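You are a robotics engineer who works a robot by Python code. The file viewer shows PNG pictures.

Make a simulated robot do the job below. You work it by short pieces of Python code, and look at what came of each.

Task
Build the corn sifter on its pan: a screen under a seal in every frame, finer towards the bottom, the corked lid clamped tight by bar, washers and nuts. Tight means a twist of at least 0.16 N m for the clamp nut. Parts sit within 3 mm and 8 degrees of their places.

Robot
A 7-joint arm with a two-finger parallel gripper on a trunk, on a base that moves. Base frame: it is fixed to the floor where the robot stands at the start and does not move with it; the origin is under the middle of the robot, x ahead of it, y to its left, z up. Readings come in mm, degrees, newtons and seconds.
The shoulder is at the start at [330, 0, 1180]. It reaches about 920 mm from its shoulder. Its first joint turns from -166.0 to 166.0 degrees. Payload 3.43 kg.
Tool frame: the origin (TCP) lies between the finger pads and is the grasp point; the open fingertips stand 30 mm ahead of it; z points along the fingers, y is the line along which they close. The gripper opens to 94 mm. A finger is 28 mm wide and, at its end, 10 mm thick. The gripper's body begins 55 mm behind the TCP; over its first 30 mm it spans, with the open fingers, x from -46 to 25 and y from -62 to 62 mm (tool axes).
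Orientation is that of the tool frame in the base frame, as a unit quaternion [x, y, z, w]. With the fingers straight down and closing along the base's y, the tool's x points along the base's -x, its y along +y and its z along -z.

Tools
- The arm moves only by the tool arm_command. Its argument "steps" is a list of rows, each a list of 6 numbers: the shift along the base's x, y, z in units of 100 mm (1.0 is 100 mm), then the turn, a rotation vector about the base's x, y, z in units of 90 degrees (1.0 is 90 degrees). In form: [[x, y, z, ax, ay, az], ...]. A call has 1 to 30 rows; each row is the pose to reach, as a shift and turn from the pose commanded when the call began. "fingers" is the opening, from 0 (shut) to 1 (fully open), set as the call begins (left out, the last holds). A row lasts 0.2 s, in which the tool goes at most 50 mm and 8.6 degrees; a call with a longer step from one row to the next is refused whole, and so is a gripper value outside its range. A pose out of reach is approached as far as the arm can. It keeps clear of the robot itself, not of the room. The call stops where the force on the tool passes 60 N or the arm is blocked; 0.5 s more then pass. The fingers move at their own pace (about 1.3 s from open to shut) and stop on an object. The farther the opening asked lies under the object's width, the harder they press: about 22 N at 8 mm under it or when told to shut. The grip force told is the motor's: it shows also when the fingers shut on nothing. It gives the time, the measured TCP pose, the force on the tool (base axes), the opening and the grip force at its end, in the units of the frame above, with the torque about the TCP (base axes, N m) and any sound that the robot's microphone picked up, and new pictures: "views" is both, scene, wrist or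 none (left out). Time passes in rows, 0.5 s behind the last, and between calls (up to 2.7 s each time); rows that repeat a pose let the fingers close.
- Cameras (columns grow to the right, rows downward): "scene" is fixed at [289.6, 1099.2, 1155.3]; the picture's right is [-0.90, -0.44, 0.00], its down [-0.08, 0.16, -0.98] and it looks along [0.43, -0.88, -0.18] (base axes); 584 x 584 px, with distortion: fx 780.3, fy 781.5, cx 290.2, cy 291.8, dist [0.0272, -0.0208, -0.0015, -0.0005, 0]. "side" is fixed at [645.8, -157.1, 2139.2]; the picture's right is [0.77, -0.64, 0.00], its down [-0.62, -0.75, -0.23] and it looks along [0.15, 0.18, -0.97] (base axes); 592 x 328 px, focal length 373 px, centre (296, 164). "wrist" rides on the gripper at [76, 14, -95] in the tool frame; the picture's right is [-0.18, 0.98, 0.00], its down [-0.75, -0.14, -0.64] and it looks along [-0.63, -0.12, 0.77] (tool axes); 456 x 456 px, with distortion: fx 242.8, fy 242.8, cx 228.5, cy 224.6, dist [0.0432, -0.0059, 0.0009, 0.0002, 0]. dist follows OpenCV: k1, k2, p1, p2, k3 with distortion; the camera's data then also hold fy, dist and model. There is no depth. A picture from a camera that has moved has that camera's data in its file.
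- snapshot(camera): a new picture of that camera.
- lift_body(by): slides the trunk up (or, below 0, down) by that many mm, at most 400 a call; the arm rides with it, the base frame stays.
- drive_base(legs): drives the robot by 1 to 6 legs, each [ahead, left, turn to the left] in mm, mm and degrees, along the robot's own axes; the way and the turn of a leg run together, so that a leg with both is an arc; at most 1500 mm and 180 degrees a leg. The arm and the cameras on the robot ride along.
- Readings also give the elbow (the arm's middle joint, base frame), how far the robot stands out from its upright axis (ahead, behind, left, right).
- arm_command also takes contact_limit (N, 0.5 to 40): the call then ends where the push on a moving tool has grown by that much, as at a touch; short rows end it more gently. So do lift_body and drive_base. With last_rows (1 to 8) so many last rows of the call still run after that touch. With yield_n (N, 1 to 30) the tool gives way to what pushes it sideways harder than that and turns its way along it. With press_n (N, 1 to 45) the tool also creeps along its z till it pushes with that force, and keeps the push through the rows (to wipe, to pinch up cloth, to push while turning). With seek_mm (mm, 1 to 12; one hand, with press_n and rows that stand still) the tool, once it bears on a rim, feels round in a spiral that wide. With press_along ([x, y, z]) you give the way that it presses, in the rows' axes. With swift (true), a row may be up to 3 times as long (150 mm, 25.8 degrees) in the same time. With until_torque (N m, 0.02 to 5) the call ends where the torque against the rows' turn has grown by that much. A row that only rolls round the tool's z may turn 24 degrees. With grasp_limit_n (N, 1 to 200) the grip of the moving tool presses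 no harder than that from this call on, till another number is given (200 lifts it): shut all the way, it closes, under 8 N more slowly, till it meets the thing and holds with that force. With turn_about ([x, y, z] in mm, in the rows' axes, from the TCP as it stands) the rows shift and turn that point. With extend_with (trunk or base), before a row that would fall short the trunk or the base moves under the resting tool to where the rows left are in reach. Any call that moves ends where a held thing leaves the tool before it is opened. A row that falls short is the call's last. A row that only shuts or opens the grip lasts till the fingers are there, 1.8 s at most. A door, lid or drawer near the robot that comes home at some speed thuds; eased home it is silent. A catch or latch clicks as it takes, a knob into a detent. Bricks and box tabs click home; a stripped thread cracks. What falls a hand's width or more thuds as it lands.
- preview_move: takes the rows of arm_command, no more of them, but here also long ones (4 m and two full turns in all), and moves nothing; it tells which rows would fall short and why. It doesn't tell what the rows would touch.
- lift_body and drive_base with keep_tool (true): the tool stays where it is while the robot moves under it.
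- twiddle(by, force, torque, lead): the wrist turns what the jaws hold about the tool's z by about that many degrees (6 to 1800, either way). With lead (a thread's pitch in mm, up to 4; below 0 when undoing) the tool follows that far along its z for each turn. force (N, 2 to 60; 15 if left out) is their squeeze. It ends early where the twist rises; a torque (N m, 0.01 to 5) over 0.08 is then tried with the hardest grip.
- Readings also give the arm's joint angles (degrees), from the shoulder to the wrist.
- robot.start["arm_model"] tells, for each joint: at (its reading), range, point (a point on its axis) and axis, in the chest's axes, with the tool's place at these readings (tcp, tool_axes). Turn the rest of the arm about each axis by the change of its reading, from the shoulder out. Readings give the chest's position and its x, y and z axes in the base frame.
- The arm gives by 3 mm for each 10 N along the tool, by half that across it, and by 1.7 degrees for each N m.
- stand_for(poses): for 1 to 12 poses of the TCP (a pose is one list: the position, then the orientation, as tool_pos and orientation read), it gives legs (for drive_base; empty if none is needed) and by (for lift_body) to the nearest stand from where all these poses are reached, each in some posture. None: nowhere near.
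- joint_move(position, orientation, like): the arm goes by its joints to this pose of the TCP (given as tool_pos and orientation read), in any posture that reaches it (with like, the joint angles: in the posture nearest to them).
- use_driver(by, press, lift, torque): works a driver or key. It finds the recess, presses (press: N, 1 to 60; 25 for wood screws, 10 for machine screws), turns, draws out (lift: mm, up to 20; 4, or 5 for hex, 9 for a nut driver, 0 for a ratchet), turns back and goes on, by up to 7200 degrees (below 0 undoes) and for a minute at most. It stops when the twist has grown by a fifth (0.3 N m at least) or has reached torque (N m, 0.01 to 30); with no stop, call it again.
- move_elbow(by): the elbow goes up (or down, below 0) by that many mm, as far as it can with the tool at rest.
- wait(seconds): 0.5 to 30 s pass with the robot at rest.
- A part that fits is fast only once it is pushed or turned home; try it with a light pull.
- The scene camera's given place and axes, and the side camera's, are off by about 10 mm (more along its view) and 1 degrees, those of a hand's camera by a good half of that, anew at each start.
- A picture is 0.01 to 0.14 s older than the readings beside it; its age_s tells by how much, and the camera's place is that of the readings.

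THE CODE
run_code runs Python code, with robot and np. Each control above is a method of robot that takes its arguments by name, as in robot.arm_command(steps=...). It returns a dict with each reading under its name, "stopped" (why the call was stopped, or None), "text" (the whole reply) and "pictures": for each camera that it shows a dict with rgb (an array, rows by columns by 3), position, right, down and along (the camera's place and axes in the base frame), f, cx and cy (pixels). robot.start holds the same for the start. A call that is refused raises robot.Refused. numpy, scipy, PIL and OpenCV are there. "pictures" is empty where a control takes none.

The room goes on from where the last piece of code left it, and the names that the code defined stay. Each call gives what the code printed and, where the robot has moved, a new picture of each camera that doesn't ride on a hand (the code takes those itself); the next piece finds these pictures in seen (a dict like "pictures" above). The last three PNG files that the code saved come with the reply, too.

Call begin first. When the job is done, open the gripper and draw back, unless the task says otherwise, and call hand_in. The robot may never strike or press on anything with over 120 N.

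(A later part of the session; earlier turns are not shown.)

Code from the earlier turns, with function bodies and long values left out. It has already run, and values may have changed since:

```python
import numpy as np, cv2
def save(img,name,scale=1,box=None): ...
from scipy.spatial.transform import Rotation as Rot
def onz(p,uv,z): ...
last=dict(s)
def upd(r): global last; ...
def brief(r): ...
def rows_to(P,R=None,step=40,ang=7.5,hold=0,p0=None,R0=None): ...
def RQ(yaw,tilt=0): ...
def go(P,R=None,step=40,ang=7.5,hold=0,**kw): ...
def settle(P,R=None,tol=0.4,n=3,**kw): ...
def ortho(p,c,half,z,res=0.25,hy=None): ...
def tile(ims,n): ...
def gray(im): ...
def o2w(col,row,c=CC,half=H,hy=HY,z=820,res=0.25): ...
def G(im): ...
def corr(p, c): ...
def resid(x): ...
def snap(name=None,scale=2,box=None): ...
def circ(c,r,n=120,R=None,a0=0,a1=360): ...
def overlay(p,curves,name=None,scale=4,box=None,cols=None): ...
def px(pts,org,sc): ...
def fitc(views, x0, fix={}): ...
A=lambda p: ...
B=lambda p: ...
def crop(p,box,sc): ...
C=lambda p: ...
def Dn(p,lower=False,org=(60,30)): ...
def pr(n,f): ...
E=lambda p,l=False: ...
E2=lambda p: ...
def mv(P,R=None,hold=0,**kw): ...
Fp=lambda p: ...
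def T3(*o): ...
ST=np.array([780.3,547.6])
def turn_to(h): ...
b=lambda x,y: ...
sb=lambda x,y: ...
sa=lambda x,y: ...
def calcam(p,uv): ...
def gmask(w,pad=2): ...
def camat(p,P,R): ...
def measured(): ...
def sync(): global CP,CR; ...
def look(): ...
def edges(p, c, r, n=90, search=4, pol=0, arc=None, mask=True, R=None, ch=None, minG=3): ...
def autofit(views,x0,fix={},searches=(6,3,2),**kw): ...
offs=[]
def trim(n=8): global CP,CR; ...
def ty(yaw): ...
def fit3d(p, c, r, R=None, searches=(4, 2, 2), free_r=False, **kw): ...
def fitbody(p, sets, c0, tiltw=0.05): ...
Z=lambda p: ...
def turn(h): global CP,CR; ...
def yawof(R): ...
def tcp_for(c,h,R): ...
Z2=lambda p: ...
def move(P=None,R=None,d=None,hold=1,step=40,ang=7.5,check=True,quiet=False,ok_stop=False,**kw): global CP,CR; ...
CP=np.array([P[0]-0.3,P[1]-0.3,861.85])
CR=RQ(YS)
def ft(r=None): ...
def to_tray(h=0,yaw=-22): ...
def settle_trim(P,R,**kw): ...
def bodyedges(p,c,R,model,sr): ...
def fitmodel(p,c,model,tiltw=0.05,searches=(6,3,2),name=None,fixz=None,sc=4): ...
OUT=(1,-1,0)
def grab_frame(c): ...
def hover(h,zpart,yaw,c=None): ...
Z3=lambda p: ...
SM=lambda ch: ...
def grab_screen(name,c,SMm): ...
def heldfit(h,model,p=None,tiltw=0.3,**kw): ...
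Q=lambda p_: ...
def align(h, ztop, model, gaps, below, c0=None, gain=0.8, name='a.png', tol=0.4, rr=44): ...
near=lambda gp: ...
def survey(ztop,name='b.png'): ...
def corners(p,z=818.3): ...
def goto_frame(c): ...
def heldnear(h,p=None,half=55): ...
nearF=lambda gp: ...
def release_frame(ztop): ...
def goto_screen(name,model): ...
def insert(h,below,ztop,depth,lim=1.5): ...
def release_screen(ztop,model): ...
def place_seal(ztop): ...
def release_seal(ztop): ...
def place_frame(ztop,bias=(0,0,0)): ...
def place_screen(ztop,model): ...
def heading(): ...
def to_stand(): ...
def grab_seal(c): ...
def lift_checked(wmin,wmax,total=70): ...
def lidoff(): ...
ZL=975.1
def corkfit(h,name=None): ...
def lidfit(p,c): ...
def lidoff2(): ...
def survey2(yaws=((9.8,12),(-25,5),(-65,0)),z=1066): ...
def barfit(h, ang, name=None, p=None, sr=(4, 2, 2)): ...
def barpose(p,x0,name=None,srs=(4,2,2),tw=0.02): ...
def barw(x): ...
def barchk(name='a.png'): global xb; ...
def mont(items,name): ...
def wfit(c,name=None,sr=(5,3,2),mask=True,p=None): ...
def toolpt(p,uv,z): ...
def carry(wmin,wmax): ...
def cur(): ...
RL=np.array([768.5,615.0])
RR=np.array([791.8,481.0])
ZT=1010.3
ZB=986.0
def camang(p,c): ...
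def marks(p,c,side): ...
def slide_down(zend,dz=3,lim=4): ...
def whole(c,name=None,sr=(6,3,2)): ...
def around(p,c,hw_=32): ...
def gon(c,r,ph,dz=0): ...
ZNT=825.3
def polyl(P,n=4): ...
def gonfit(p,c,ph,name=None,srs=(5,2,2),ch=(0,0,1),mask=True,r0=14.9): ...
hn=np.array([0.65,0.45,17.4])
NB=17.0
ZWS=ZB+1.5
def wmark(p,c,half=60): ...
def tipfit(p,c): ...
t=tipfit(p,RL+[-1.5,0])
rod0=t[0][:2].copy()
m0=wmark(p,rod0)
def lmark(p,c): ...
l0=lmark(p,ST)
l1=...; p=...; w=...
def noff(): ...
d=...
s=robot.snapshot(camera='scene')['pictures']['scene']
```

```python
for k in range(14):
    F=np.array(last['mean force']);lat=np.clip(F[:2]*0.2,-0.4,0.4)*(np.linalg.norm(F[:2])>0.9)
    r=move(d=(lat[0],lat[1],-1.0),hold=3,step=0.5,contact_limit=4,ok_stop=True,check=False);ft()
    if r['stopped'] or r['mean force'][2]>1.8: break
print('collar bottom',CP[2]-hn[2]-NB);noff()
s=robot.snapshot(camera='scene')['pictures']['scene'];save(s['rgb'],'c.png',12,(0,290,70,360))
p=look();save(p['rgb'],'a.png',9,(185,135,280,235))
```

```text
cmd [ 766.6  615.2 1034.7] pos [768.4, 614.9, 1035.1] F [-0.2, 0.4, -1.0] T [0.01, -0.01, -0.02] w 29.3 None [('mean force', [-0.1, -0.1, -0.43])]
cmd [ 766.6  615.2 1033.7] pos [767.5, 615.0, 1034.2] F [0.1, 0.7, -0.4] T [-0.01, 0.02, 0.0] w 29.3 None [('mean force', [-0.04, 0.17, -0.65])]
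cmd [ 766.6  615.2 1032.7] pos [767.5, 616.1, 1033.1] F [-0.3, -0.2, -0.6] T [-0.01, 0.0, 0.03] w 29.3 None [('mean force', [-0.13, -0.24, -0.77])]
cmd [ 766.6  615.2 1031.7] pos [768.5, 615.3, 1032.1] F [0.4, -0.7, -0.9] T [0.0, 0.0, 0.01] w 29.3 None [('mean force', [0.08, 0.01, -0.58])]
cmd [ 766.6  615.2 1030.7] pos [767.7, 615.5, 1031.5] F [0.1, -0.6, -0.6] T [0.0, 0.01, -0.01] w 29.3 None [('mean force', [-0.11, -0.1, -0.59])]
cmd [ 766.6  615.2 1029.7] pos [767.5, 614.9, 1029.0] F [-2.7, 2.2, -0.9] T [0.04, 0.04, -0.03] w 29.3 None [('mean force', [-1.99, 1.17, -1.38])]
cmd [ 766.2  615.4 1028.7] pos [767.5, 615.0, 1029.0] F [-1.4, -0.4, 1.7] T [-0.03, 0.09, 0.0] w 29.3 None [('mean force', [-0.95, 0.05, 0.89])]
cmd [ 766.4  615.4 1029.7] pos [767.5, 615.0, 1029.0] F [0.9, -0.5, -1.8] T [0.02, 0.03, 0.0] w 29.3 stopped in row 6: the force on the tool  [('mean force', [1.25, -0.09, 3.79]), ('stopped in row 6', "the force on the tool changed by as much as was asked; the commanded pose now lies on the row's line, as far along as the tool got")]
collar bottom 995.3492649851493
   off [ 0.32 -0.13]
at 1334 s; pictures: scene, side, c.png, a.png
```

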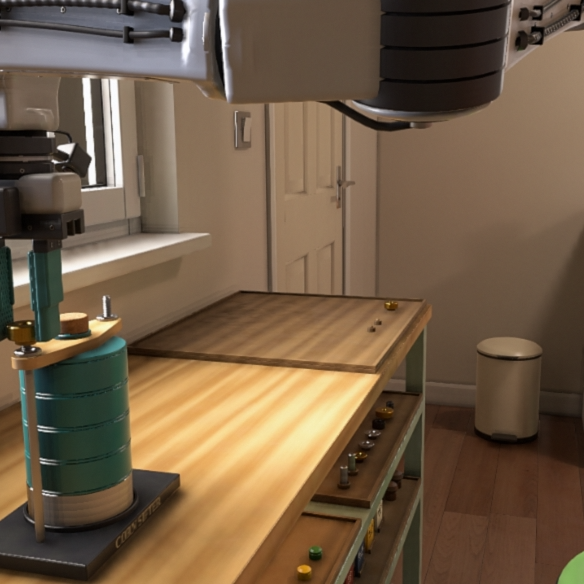

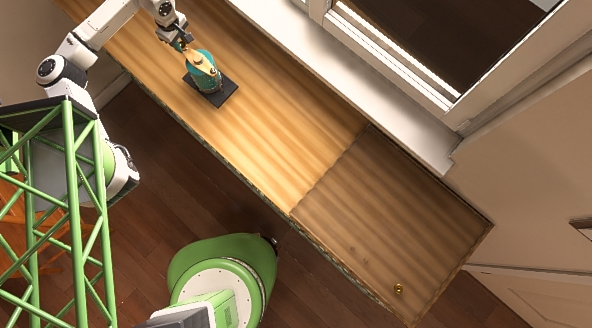

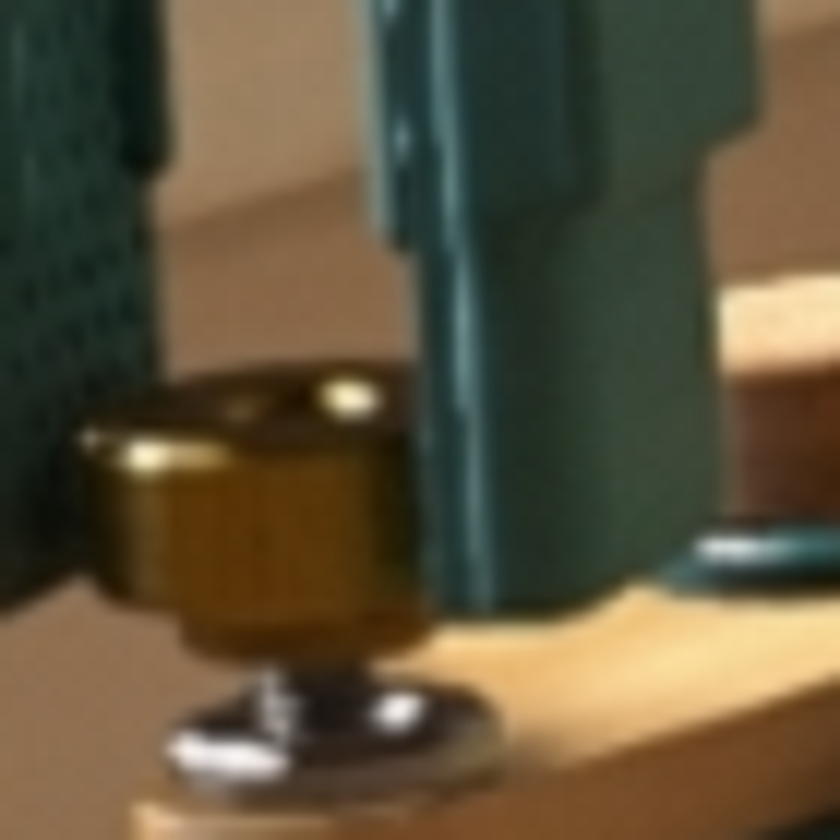

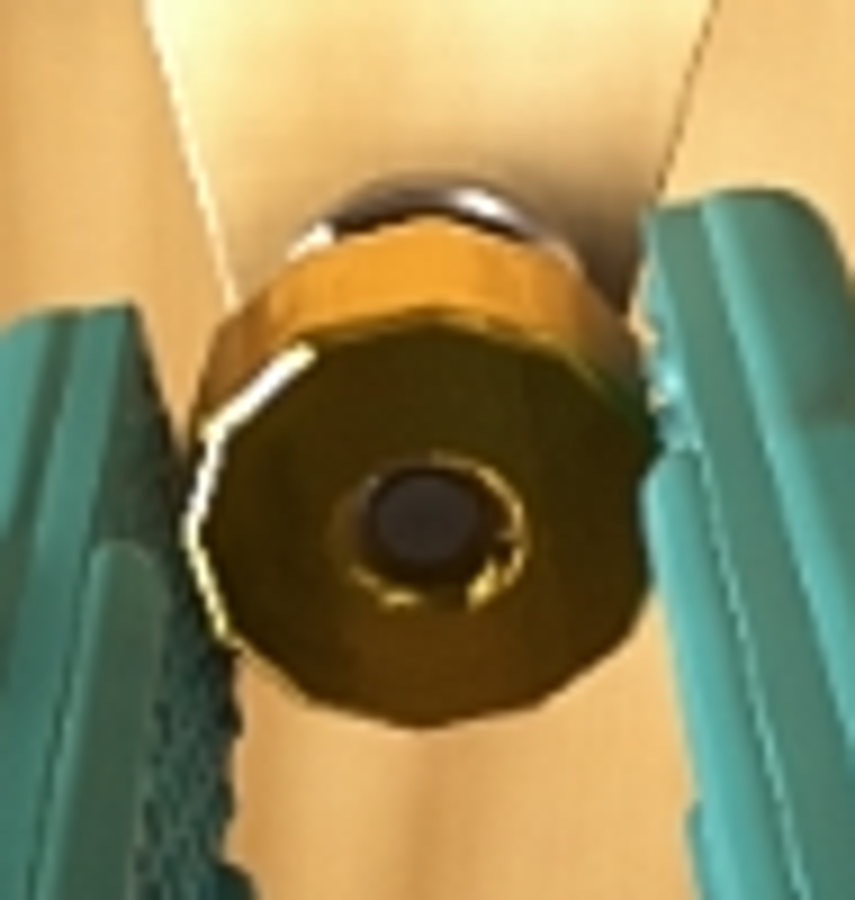

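```python
move([CP[0],CP[1],1028.2],hold=3,check=False);ft()
def roll(deg,dz=0,step=6,hold=3,ecc=np.zeros(3),**kw):
    # clockwise from above for deg>0, about the point ecc (tool frame)
    global CP,CR
    n=int(np.ceil(abs(deg)/step));rows=[];piv=CP+CR.apply(ecc)
    for i in range(1,n+1):
        a_=-deg*i/n;Rz=Rot.from_euler('z',a_,degrees=True);P=piv-(Rz*CR).apply(ecc)+[0,0,dz*i/n]
        rows.append([*((P-CP)/100),0,0,a_/90])
    rows+= [rows[-1]]*hold
    r=upd(robot.arm_command(steps=rows,**kw))
    if r['stopped']: sync();offs.clear()
    else: CP,CR=P,Rz*CR
    return r
for k in range(4):
    r=roll(60,dz=-1.25/6,ecc=np.array([0.5,0,0]),until_torque=0.15);ft()
    if r['stopped']: print(r['stopped']);break
print(last["joints allow a turn about the tool's z of"])
s=robot.snapshot(camera='scene')['pictures']['scene'];save(s['rgb'],'c.png',12,(0,290,70,360))
p=look();save(p['rgb'],'a.png',9,(185,135,280,235))
```

```text
cmd [ 766.4  615.4 1028.2] pos [767.5, 615.0, 1029.0] F [-0.3, -0.8, 1.1] T [-0.04, 0.06, 0.02] w 29.3 None [('mean force', [-0.32, -1.06, 1.28])]
cmd [ 766.9  615.3 1028. ] pos [768.8, 615.6, 1029.2] F [3.2, 0.0, 3.3] T [0.04, 0.04, 0.04] w 29.3 None [('mean force', [2.55, 0.64, 3.47])]
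cmd [ 767.   614.8 1027.8] pos [768.3, 613.5, 1030.1] F [2.6, -1.4, 3.2] T [-0.03, -0.05, 0.01] w 29.3 None [('mean force', [2.68, -1.12, 2.9])]
cmd [ 766.7  614.4 1027.6] pos [769.3, 612.2, 1029.6] F [-1.2, -1.5, 3.7] T [-0.1, -0.03, 0.01] w 28.8 None [('mean force', [0.03, -2.12, 3.26])]
cmd [ 766.2  614.5 1027.4] pos [767.6, 613.6, 1028.9] F [-0.4, -2.7, 2.9] T [-0.05, 0.03, 0.0] w 28.8 None [('mean force', [-0.64, -2.74, 3.04])]
[30.0, -320.0]
at 1346 s; pictures: scene, side, c.png, a.png
```

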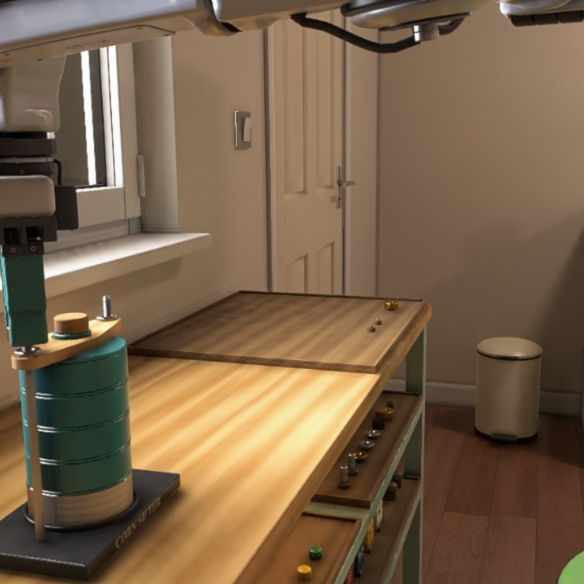

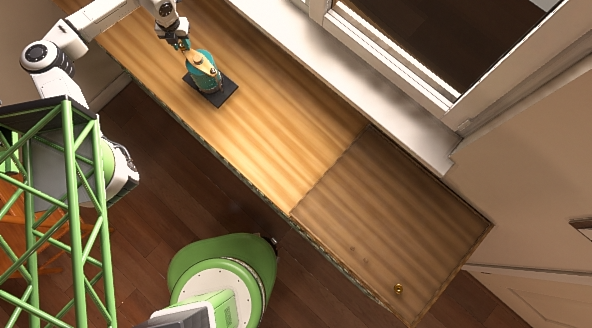

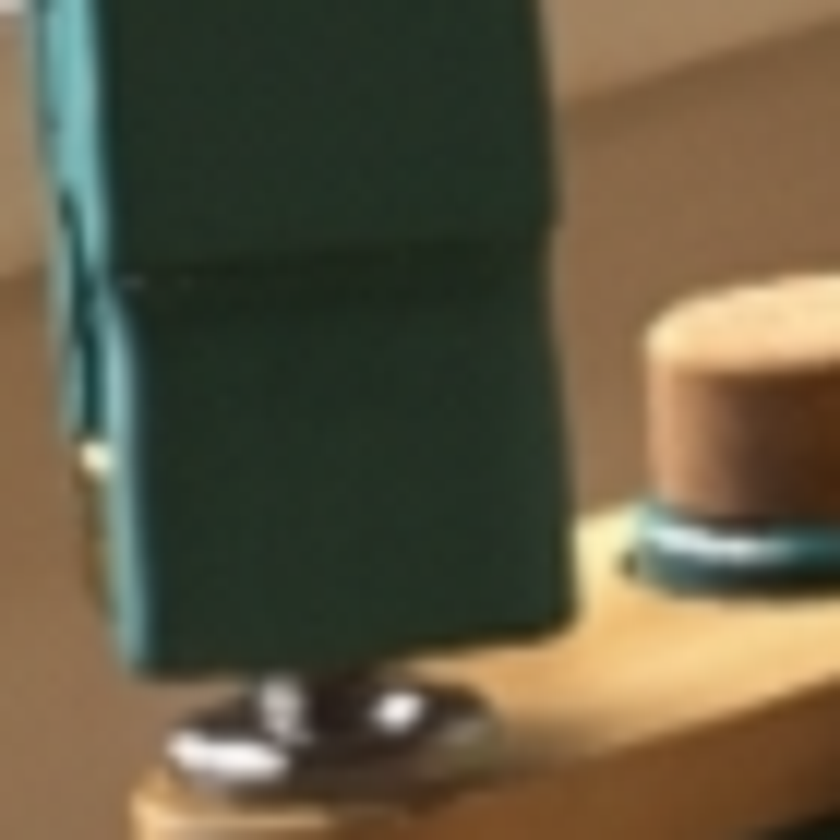

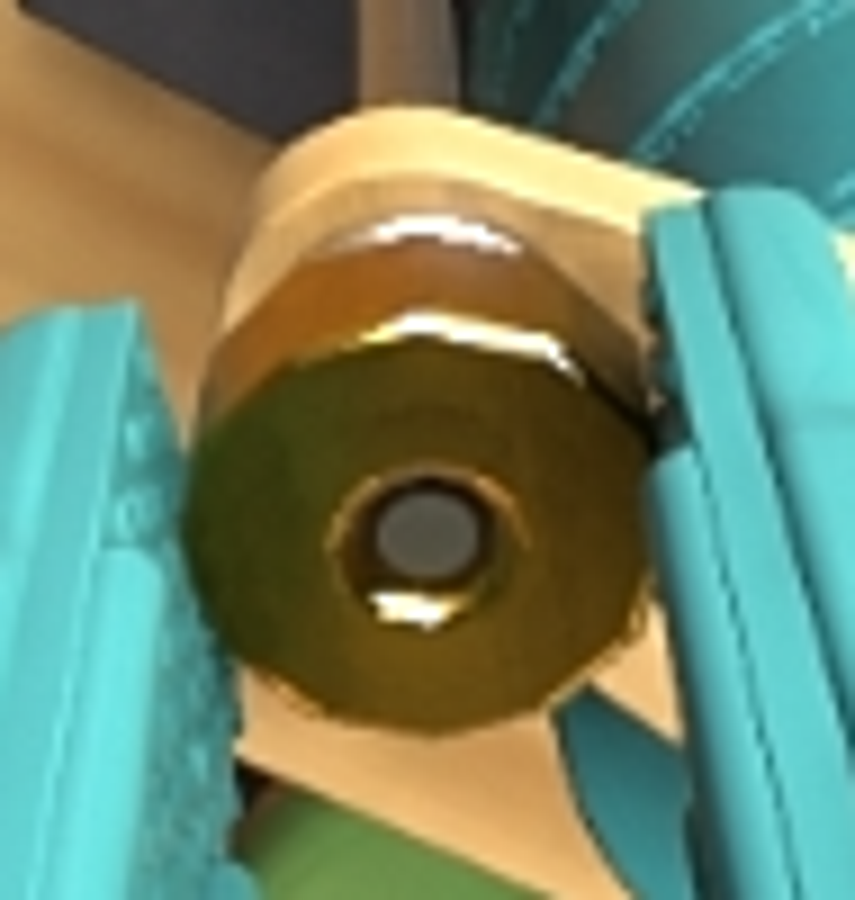

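```python
move(d=(0,-0.3,0.8),hold=2,check=False)
move(fingers=42/94,hold=4);ft()
roll(-120,step=12,hold=0);roll(-120,step=12,hold=3);ft()
s1=robot.snapshot(camera='scene')['pictures']['scene'];save(s1['rgb'],'c.png',12,(0,290,70,360))
p=look();save(p['rgb'],'a.png',9,(185,135,280,235));noff()
```

```text
cmd [ 766.2  614.2 1028.2] pos [768.7, 613.9, 1028.5] F [0.5, 0.2, 0.3] T [0.0, -0.01, 0.0] w 42.1 None [('mean force', [-0.15, -0.69, 0.24])]
cmd [ 766.2  614.2 1028.2] pos [769.4, 614.9, 1028.7] F [-0.4, 0.1, -0.1] T [-0.03, 0.03, -0.02] w 42.1 None [('mean force', [-0.34, 0.16, -0.18])]
   off [0.12 1.44]
at 1354 s; pictures: scene, side, c.png, a.png
```

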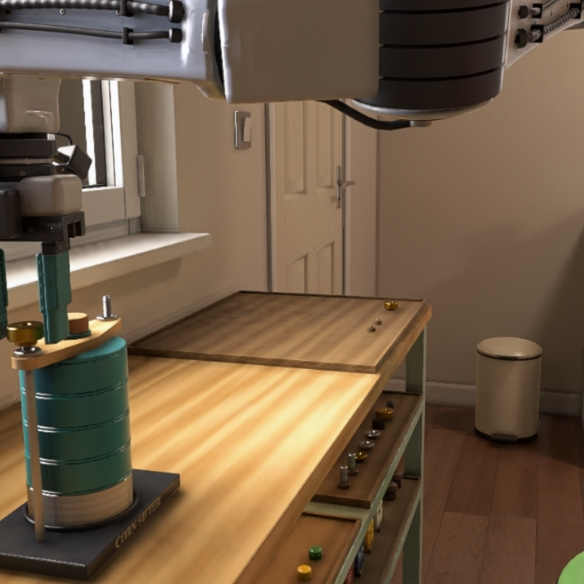

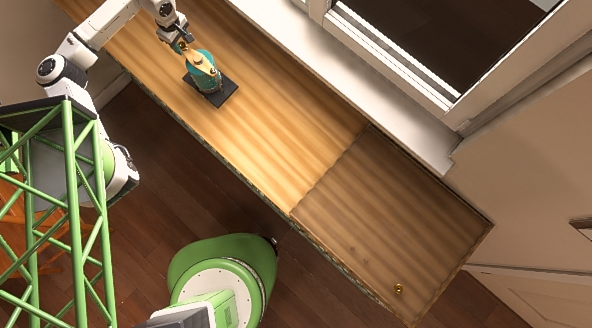

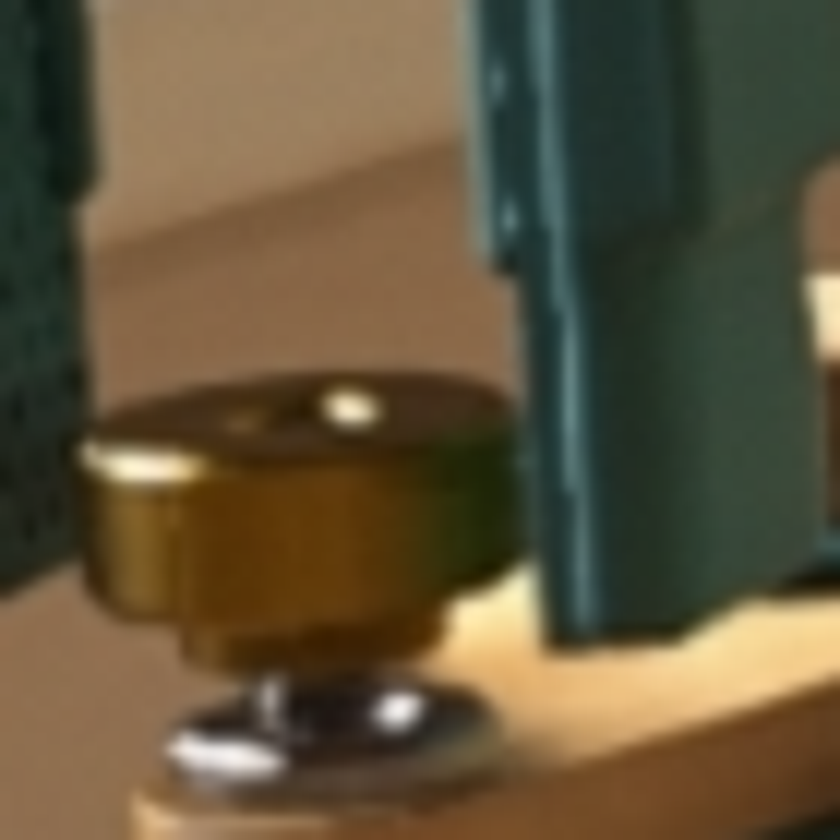

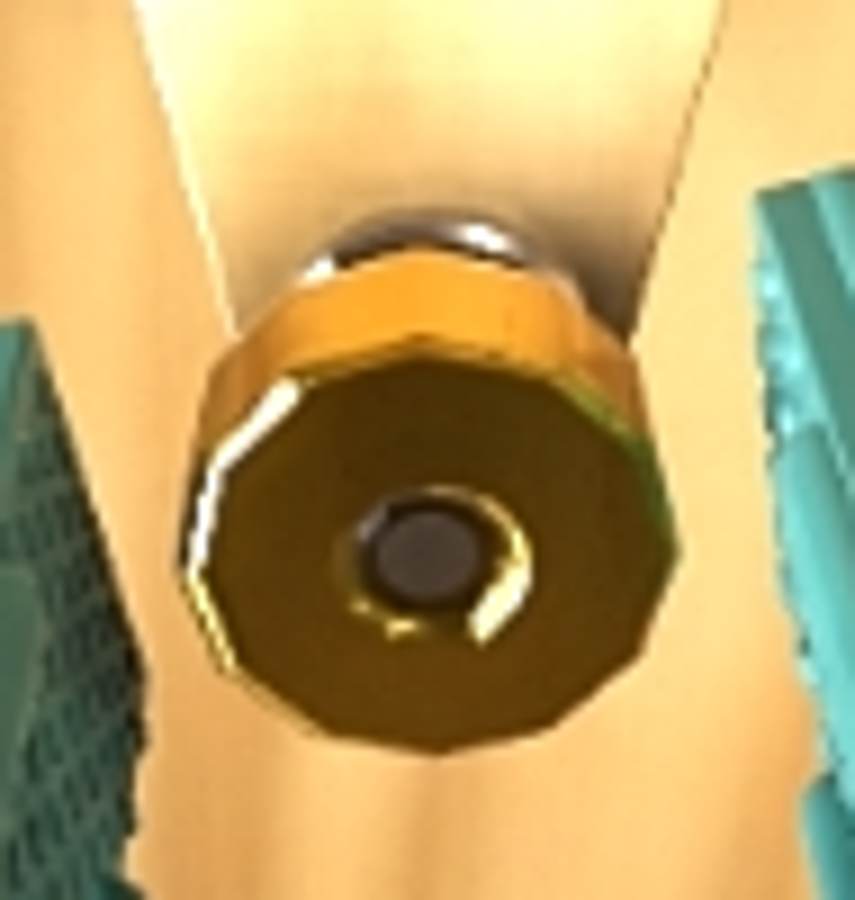

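```python
move(d=(0.3,0.7,0),hold=2,check=False);noff()
r=upd(robot.twiddle(by=720,force=15,lead=1.25));print(r['text'])
sync();offs.clear();print(CP,yawof(CR) if callable(globals().get('yawof')) else '')
s1=robot.snapshot(camera='scene')['pictures']['scene'];save(s1['rgb'],'c.png',12,(0,290,70,360))
p=look();save(p['rgb'],'a.png',9,(185,135,280,235))
```

```text
off [0.17 1.44]
time: 1396.1
tool_pos: [768.8, 613.9, 1026.4]
orientation: [0.575, 0.818, 0.001, 0.003]
force: [0.1, 0.3, -0.6]
mean force: [-0.25, 0.24, 0.05]
ft_torque: [-0.01, 0.0, -0.01]
grip_width: 44.1
grip_force: 0.1
joint angles: [-26.7, 59.5, 66.7, 86.4, -56.5, -107.6, 84.1]
elbow: [449.1, 569.3, 1149.3]
trunk travel left (down, up): [-522.0, 88.0]
robot x, y, heading: [249.5, -46.4, 61.6]
stands out: [929.0, 450.0, 327.0, 331.0]
chest position: [405.3, 244.0, 1324.9]
chest axes: [[0.4745, 0.8803, -0.0002], [-0.8803, 0.4745, 0.0], [0.0001, 0.0002, 1.0]]
fingers rolled: 720.0
strokes: 5
[ 768.86659874  614.23897472 1026.02683107] -70.25540067690915
at 1396 s; pictures: scene, side, c.png, a.png
```

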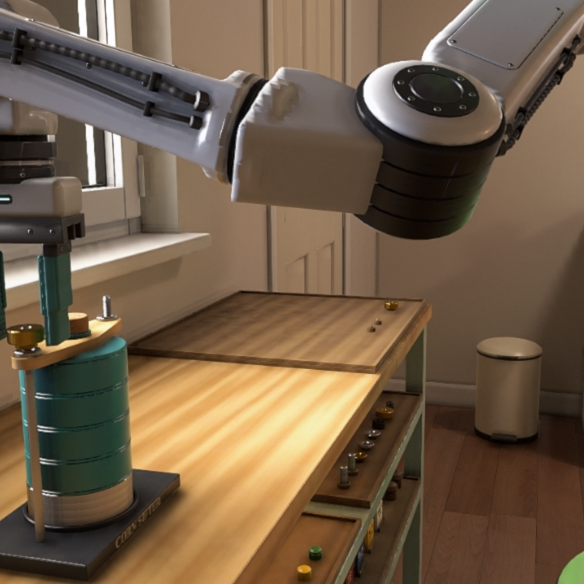

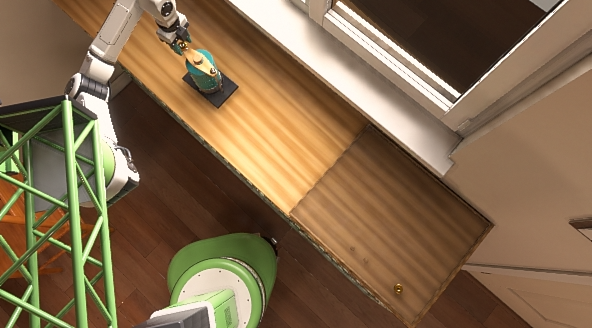

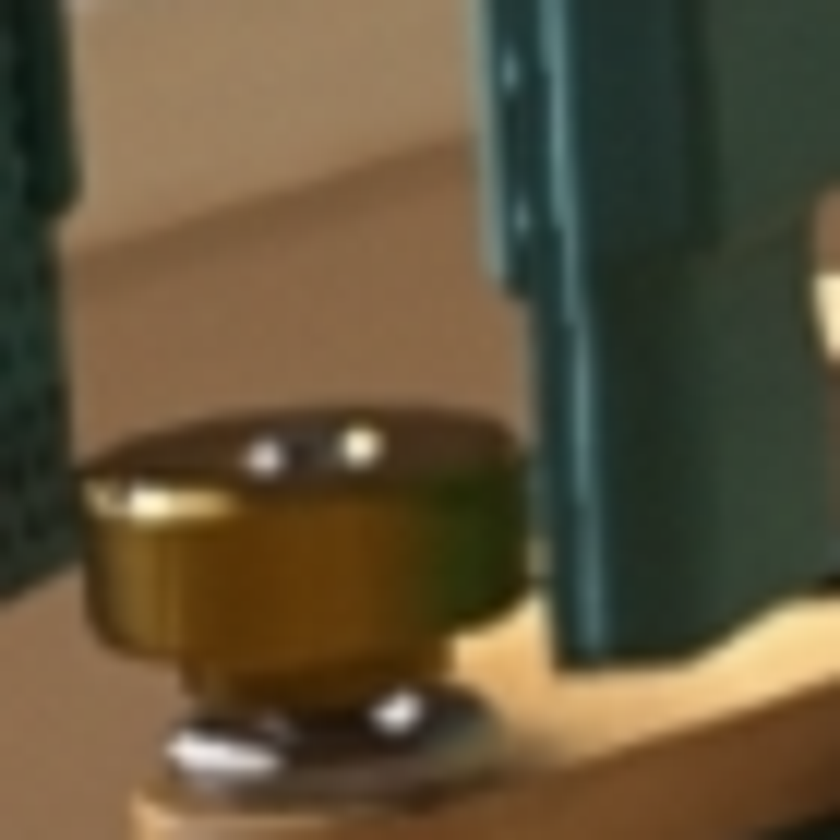

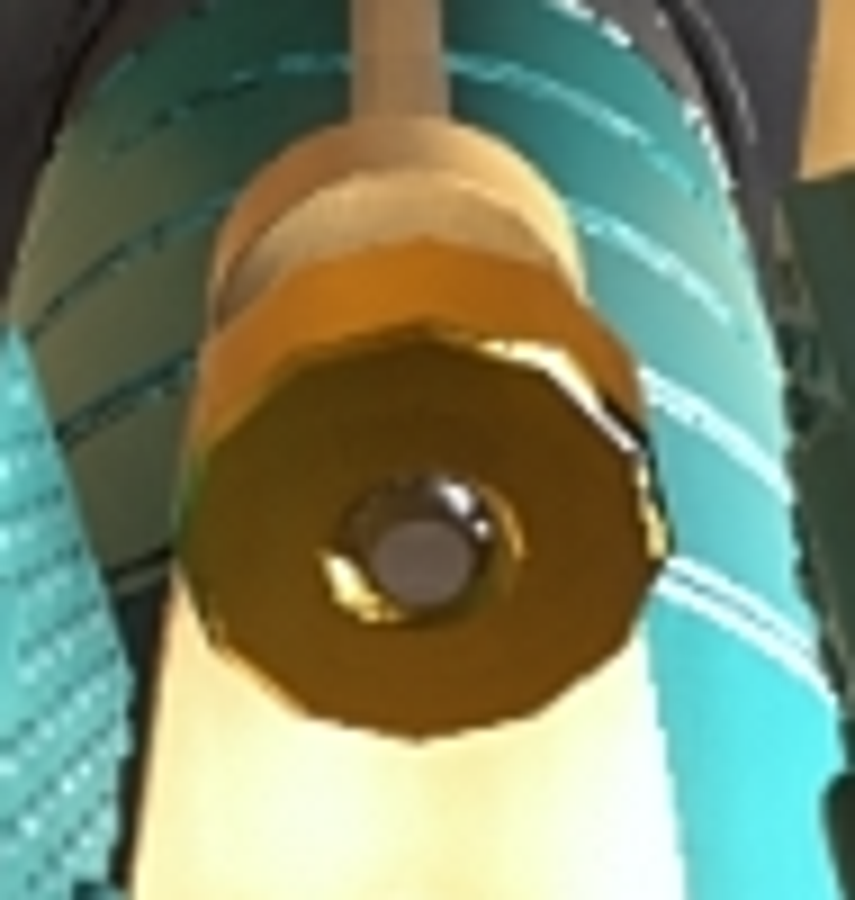

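```python
r=upd(robot.move_elbow(by=100));brief(r);sync()
def nutoff(ztop,name=None):
    p=look();c0=np.array([CP[0],CP[1],ZT])
    t=autofit([p],[*c0,2.9],{2:ZT,3:2.9},searches=(4,2,2),n=30,mask=False,pol=-1)
    ax=CP+CR.apply([0,0.45,0]);d=t[0][:2]-ax[:2];print('rod - axis',d.round(2),round(t[1],2),t[2])
    if name: overlay(p,[circ(t[0][:3],2.9,20),circ([*t[0][:2],ztop],14.9,40)],name,9,(185,135,280,235))
    return d
d=nutoff(1008.2,'a.png')
```

```text
pos [768.6, 614.3, 1026.4] q [0.575, 0.818, 0.001, 0.002] F [-0.5, -0.2, 0.9] T [0.03, 0.0, -0.01] w 44.1 0.2 stop None J [-29.3, 76.5, 89.0, 84.6, -76.5, -89.4, 76.7] elb [437.7, 605.7, 1242.1] {}
rod - axis [-0.2  -0.44] 0.11 30
at 1397 s; pictures: scene, side, a.png
```

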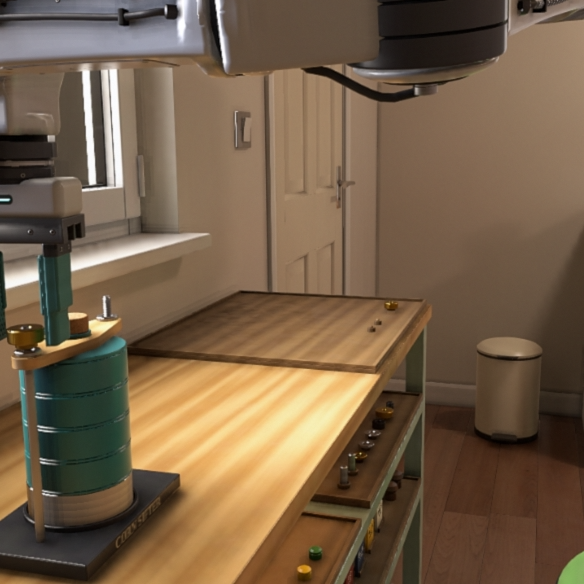

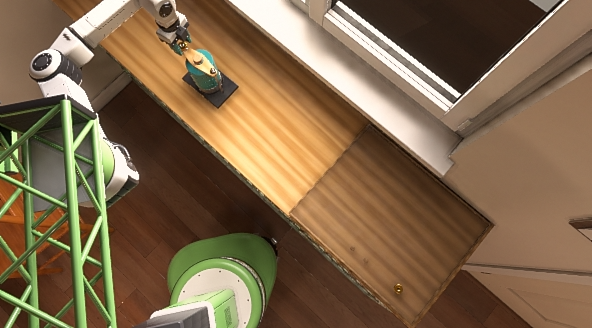

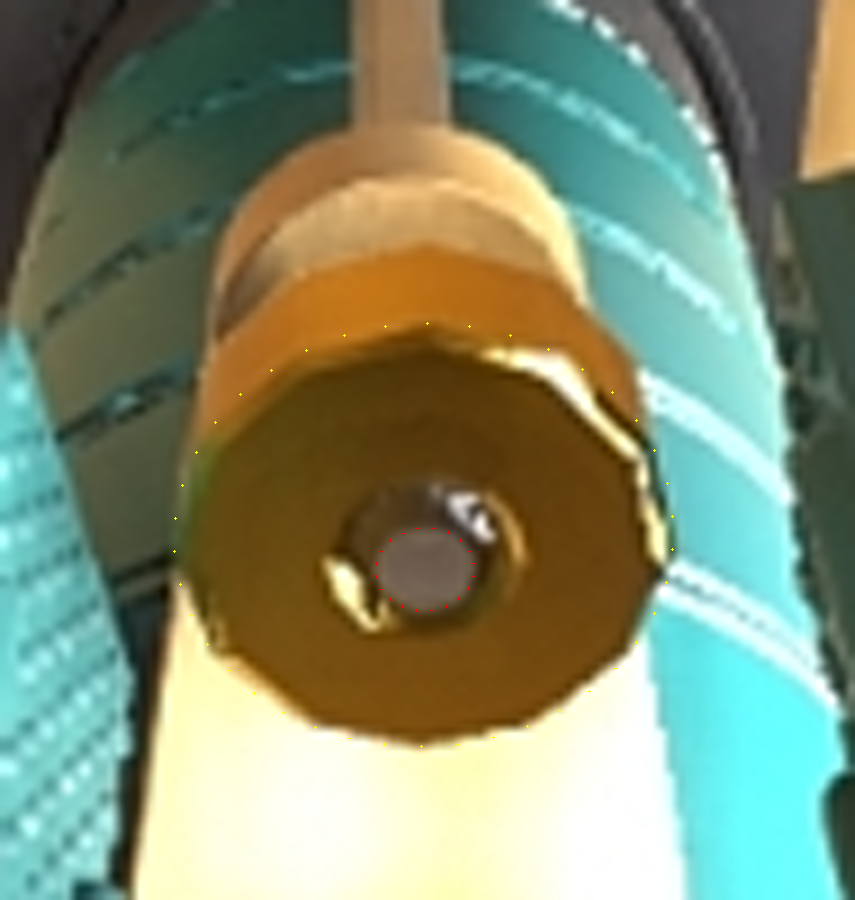

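```python
r=upd(robot.twiddle(by=540,force=15,lead=1.25,torque=0.05));print(r['text'])
r=upd(robot.move_elbow(by=1242-last['elbow'][2]));sync();offs.clear();print(CP,yawof(CR))
s1=robot.snapshot(camera='scene')['pictures']['scene'];save(s1['rgb'],'c.png',12,(0,300,70,370))
d=nutoff(1006.3,'a.png')
```

```text
time: 1444.3
tool_pos: [768.4, 613.7, 1025.1]
orientation: [-0.117, 0.993, 0.0, 0.008]
force: [0.2, -0.1, -0.7]
mean force: [-0.08, -0.36, 0.24]
ft_torque: [0.01, -0.02, 0.03]
grip_width: 44.1
grip_force: 0.1
joint angles: [-23.8, 52.0, 56.1, 88.0, -46.2, -113.9, 6.1]
elbow: [461.3, 543.5, 1113.1]
trunk travel left (down, up): [-523.0, 87.0]
robot x, y, heading: [249.5, -46.4, 61.6]
stands out: [925.0, 450.0, 327.0, 331.0]
chest position: [406.8, 242.9, 1328.9]
chest axes: [[0.4745, 0.8803, -0.0002], [-0.8803, 0.4745, 0.0], [0.0001, 0.0002, 1.0]]
fingers rolled: 432.0
strokes: 5
stopped: the twist at the wrist rose to the torque asked for
[ 768.38615874  613.32738696 1025.57878633] 13.515531418386411
rod - axis [0.78 0.07] 0.19 30
at 1446 s; pictures: scene, side, c.png, a.png
```

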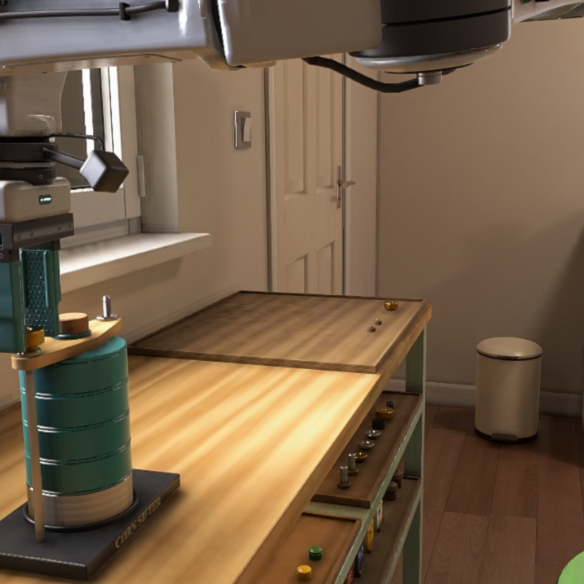

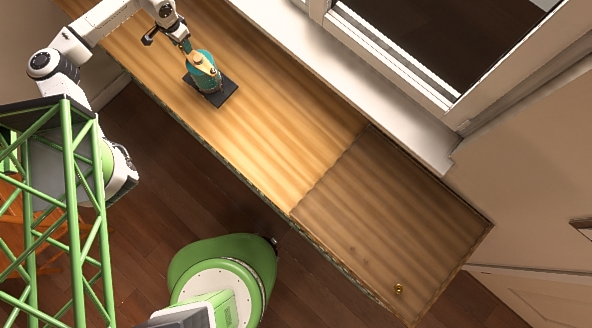

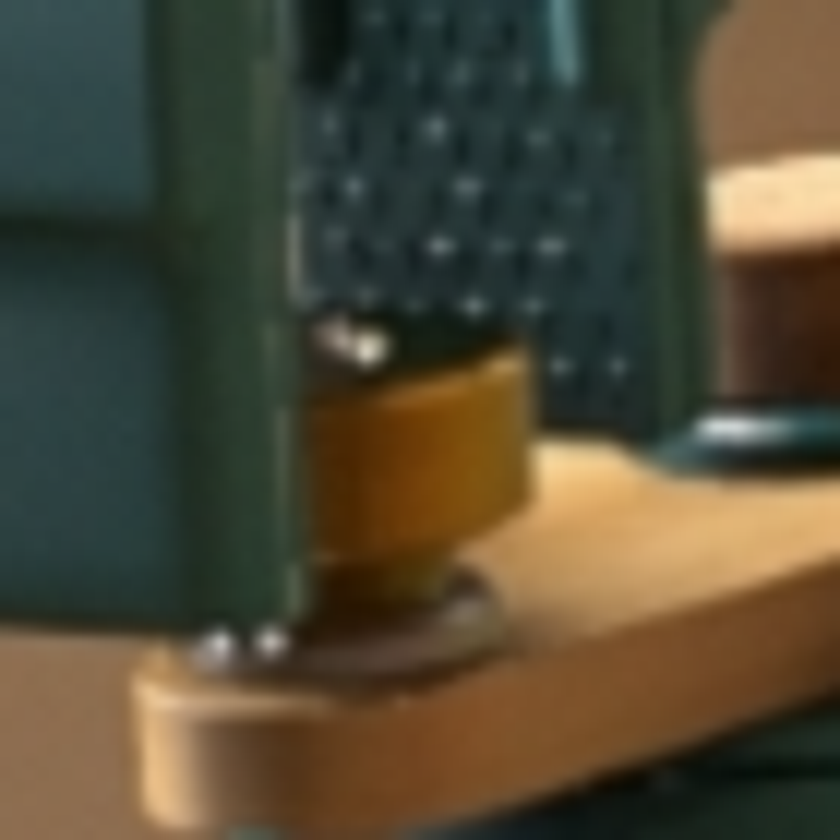

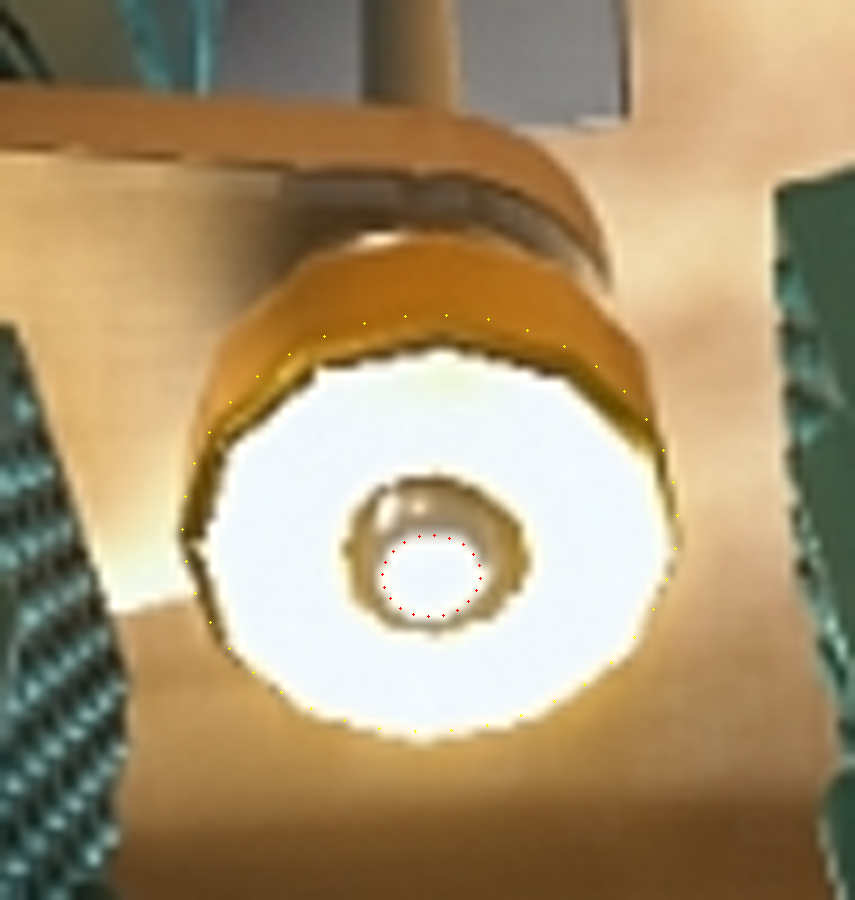

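```python
move(d=(0,0,50),step=10,hold=1,contact_limit=4)
s1=robot.snapshot(camera='scene')['pictures']['scene'];save(s1['rgb'],'c.png',7,(0,280,140,390))
to_tray(-6,-22)
N2=np.array([812,-469,ZNT])
move([N2[0]+5,N2[1],930],RQ(-82),fingers=42/94,hold=0)
move([N2[0]+7,N2[1]-45,880],hold=1);move(d=(0,0,-10),hold=3);n3=look();brief(last)
save(n3['rgb'],'a.png',10,around(n3,N2,44));print(around(n3,N2,44))
```

```text
pos [819.3, -515.1, 870.9] q [0.654, 0.756, 0.0, 0.0] F [0.1, -0.5, -0.5] T [-0.01, 0.01, -0.01] w 42.1 0.0 stop None J [9.6, 62.3, 95.7, 76.8, -64.0, -79.0, -14.2] elb [882.4, -197.1, 1156.3] {}
(np.int64(169), np.int64(42), np.int64(257), np.int64(130))
at 1457 s; pictures: scene, side, c.png, a.png
```

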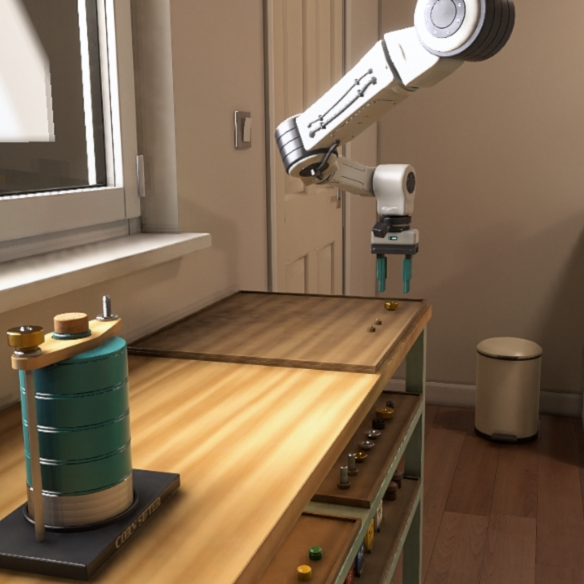

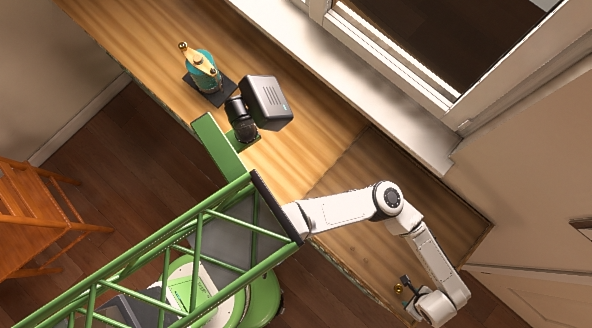

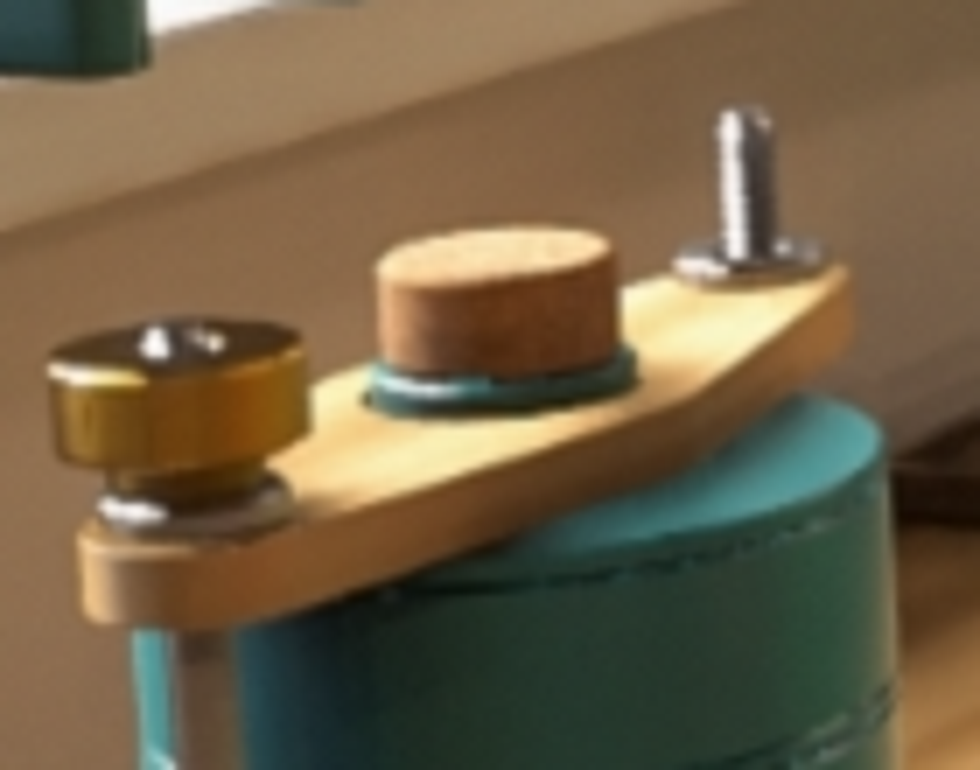

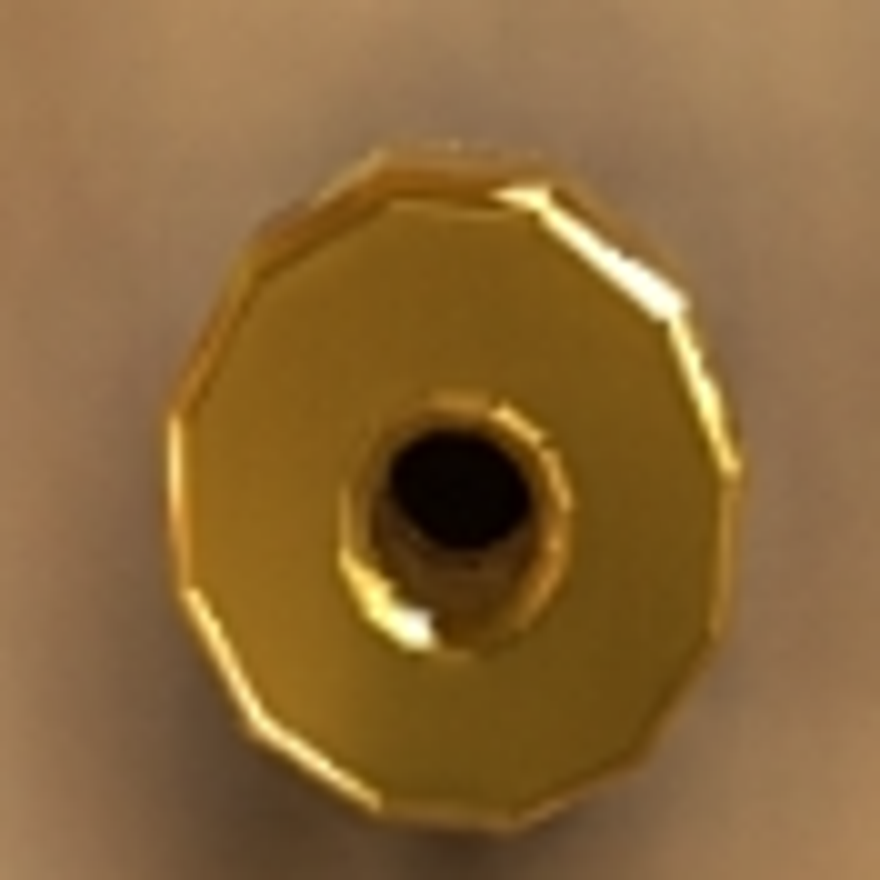

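```python
c=onz(n3,np.array([[455/10+169-0.5,525/10+42-0.5]]),ZNT)[0];print(c)
c,ph,h=gonfit(n3,c,8.3)
N2=c.copy()
move([N2[0],N2[1],875],RQ(-66.7),hold=2)
print(settle_trim([N2[0],N2[1],858],RQ(-66.7)))
c,ph,h=gonfit(look(),N2,8.3)
dd=CR.apply([(h[0]-0.3)*0.8,(h[1]-0.4)*0.8,0])
move([CP[0]+dd[0],CP[1]+dd[1],842],hold=3,contact_limit=3,step=3);ft()
c,ph,h=gonfit(look(),c,ph,'a.png')
```

```text
[ 812.2445531  -470.73688484  825.3       ]
nut [ 812.34 -470.9   825.3 ] ph 7.1 r 14.01 res 0.3 31 tool [43.6 -0.6 44.7]
[-0.66 -0.8  -0.55 -0.08  0.09 -0.04]
nut [ 812.12 -470.71  825.3 ] ph 4.9 r 14.49 res 0.28 36 tool [ 0.26 -0.12 32.7 ]
cmd [ 812.  -471.1  842. ] pos [812.7, -470.9, 842.6] F [0.2, 0.9, -0.5] T [0.01, -0.01, 0.0] w 42.1 None [('mean force', [0.1, 0.37, -0.17])]
nut [ 811.51 -471.91  825.3 ] ph 7.4 r 14.46 res 0.2 35 tool [-0.57 -0.74 16.7 ]
at 1464 s; pictures: scene, side, a.png
```

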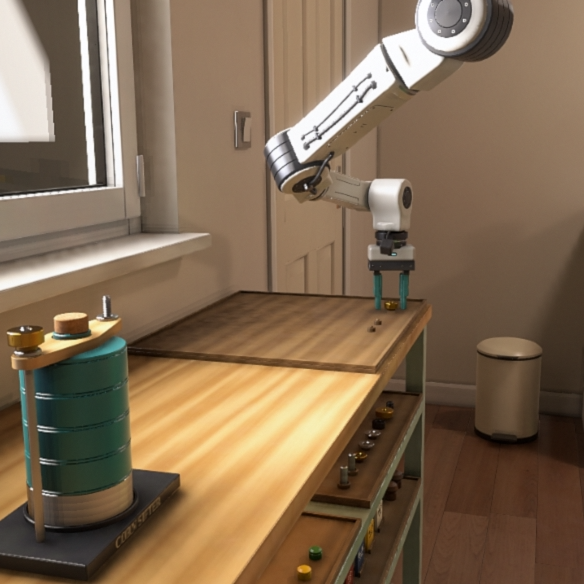

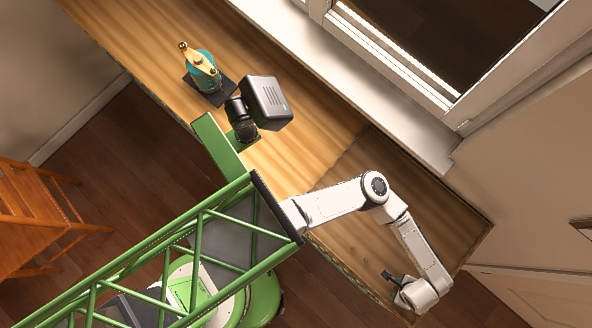

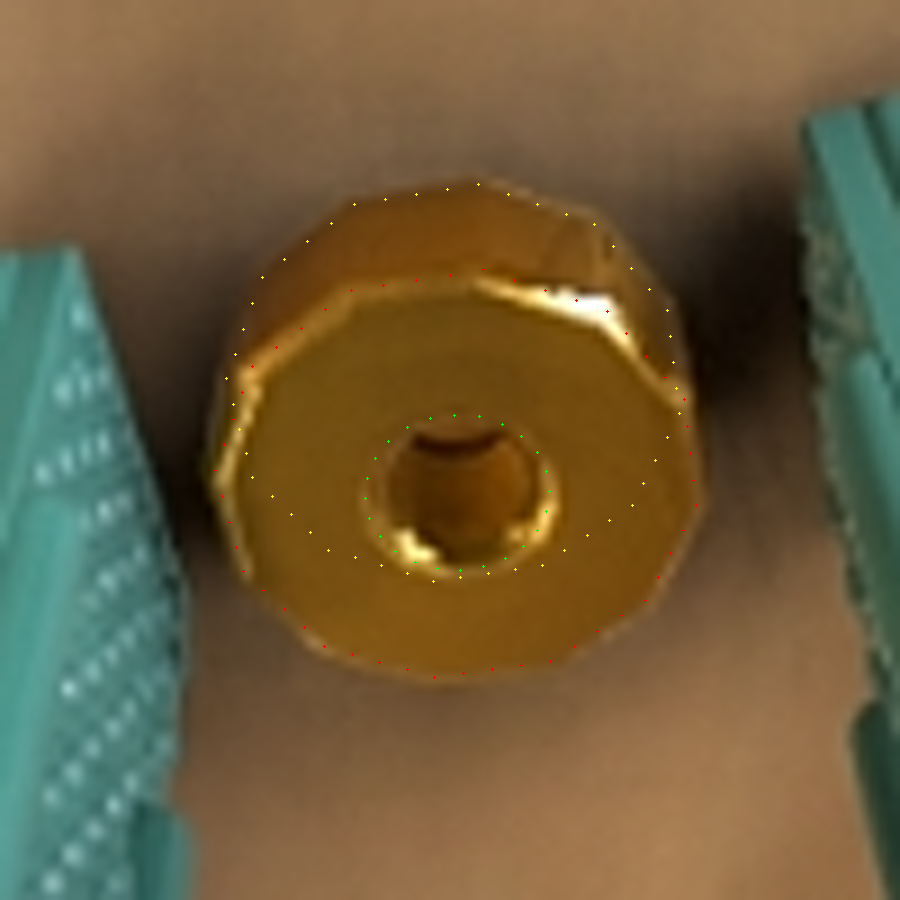

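```python
dd=CR.apply([-0.6,-0.8,0]);move(d=(dd[0],dd[1],0),hold=2,check=False)
move(fingers=34/94,hold=4)
move(fingers=0,hold=5);ft()
ps=[look()]
for dz in (2,3,5,5,8,10,12,15):
    move(d=(0,0,dz),step=1.5 if dz<6 else 4,hold=1);print(last['grip_width'],end=' ');ps.append(look())
    assert 26<last['grip_width']<31
c,ph,h=gonfit(ps[-1],CP+CR.apply([0.3,0.5,17.4]),8.3,'b.png');hn=h.copy()
carry(26,31);pn1=look()
move([RR[0],RR[1],1100],RQ(40),hold=0,step=25,ang=6)
print(hover(hn,ZT+NB+32,110,c=RR));ft();brief(last);print(last["joints allow a turn about the tool's z of"])
p=look()
mont([(q,(195,145,270,235),4) for q in (ps[-1],pn1,p)],'a.png')
save(p['rgb'],'c.png',5,(140,50,320,240))
```

```text
cmd [ 811.5 -472.   842. ] pos [812.1, -472.1, 841.9] F [0.5, -0.1, -0.1] T [-0.01, -0.04, 0.01] w 29.2 None [('mean force', [0.08, 0.0, 0.14])]
29.2 29.2 29.2 29.2 29.2 29.2 29.2 29.2 nut [ 811.96 -472.48  884.6 ] ph 8.9 r 15.0 res 0.11 21 tool [-0.67  0.24 17.4 ]
[-1.98  0.74 -0.32 -0.04 -0.01 -0.33]
cmd [ 792.3  480.5 1076.7] pos [793.3, 481.2, 1077.3] F [0.9, -0.2, -1.0] T [0.0, -0.02, 0.02] w 29.2 None [('mean force', [-0.2, -0.15, -0.67])]
pos [793.3, 481.2, 1077.3] q [0.819, -0.573, 0.001, 0.001] F [0.9, -0.2, -1.0] T [0.0, -0.02, 0.02] w 29.2 22.3 stop None J [-27.4, 76.8, 84.9, 102.5, -78.2, -97.6, -125.3] elb [483.7, 595.5, 1246.7] {}
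[300.0, -50.0]
at 1492 s; pictures: scene, side, b.png, a.png, c.png
```

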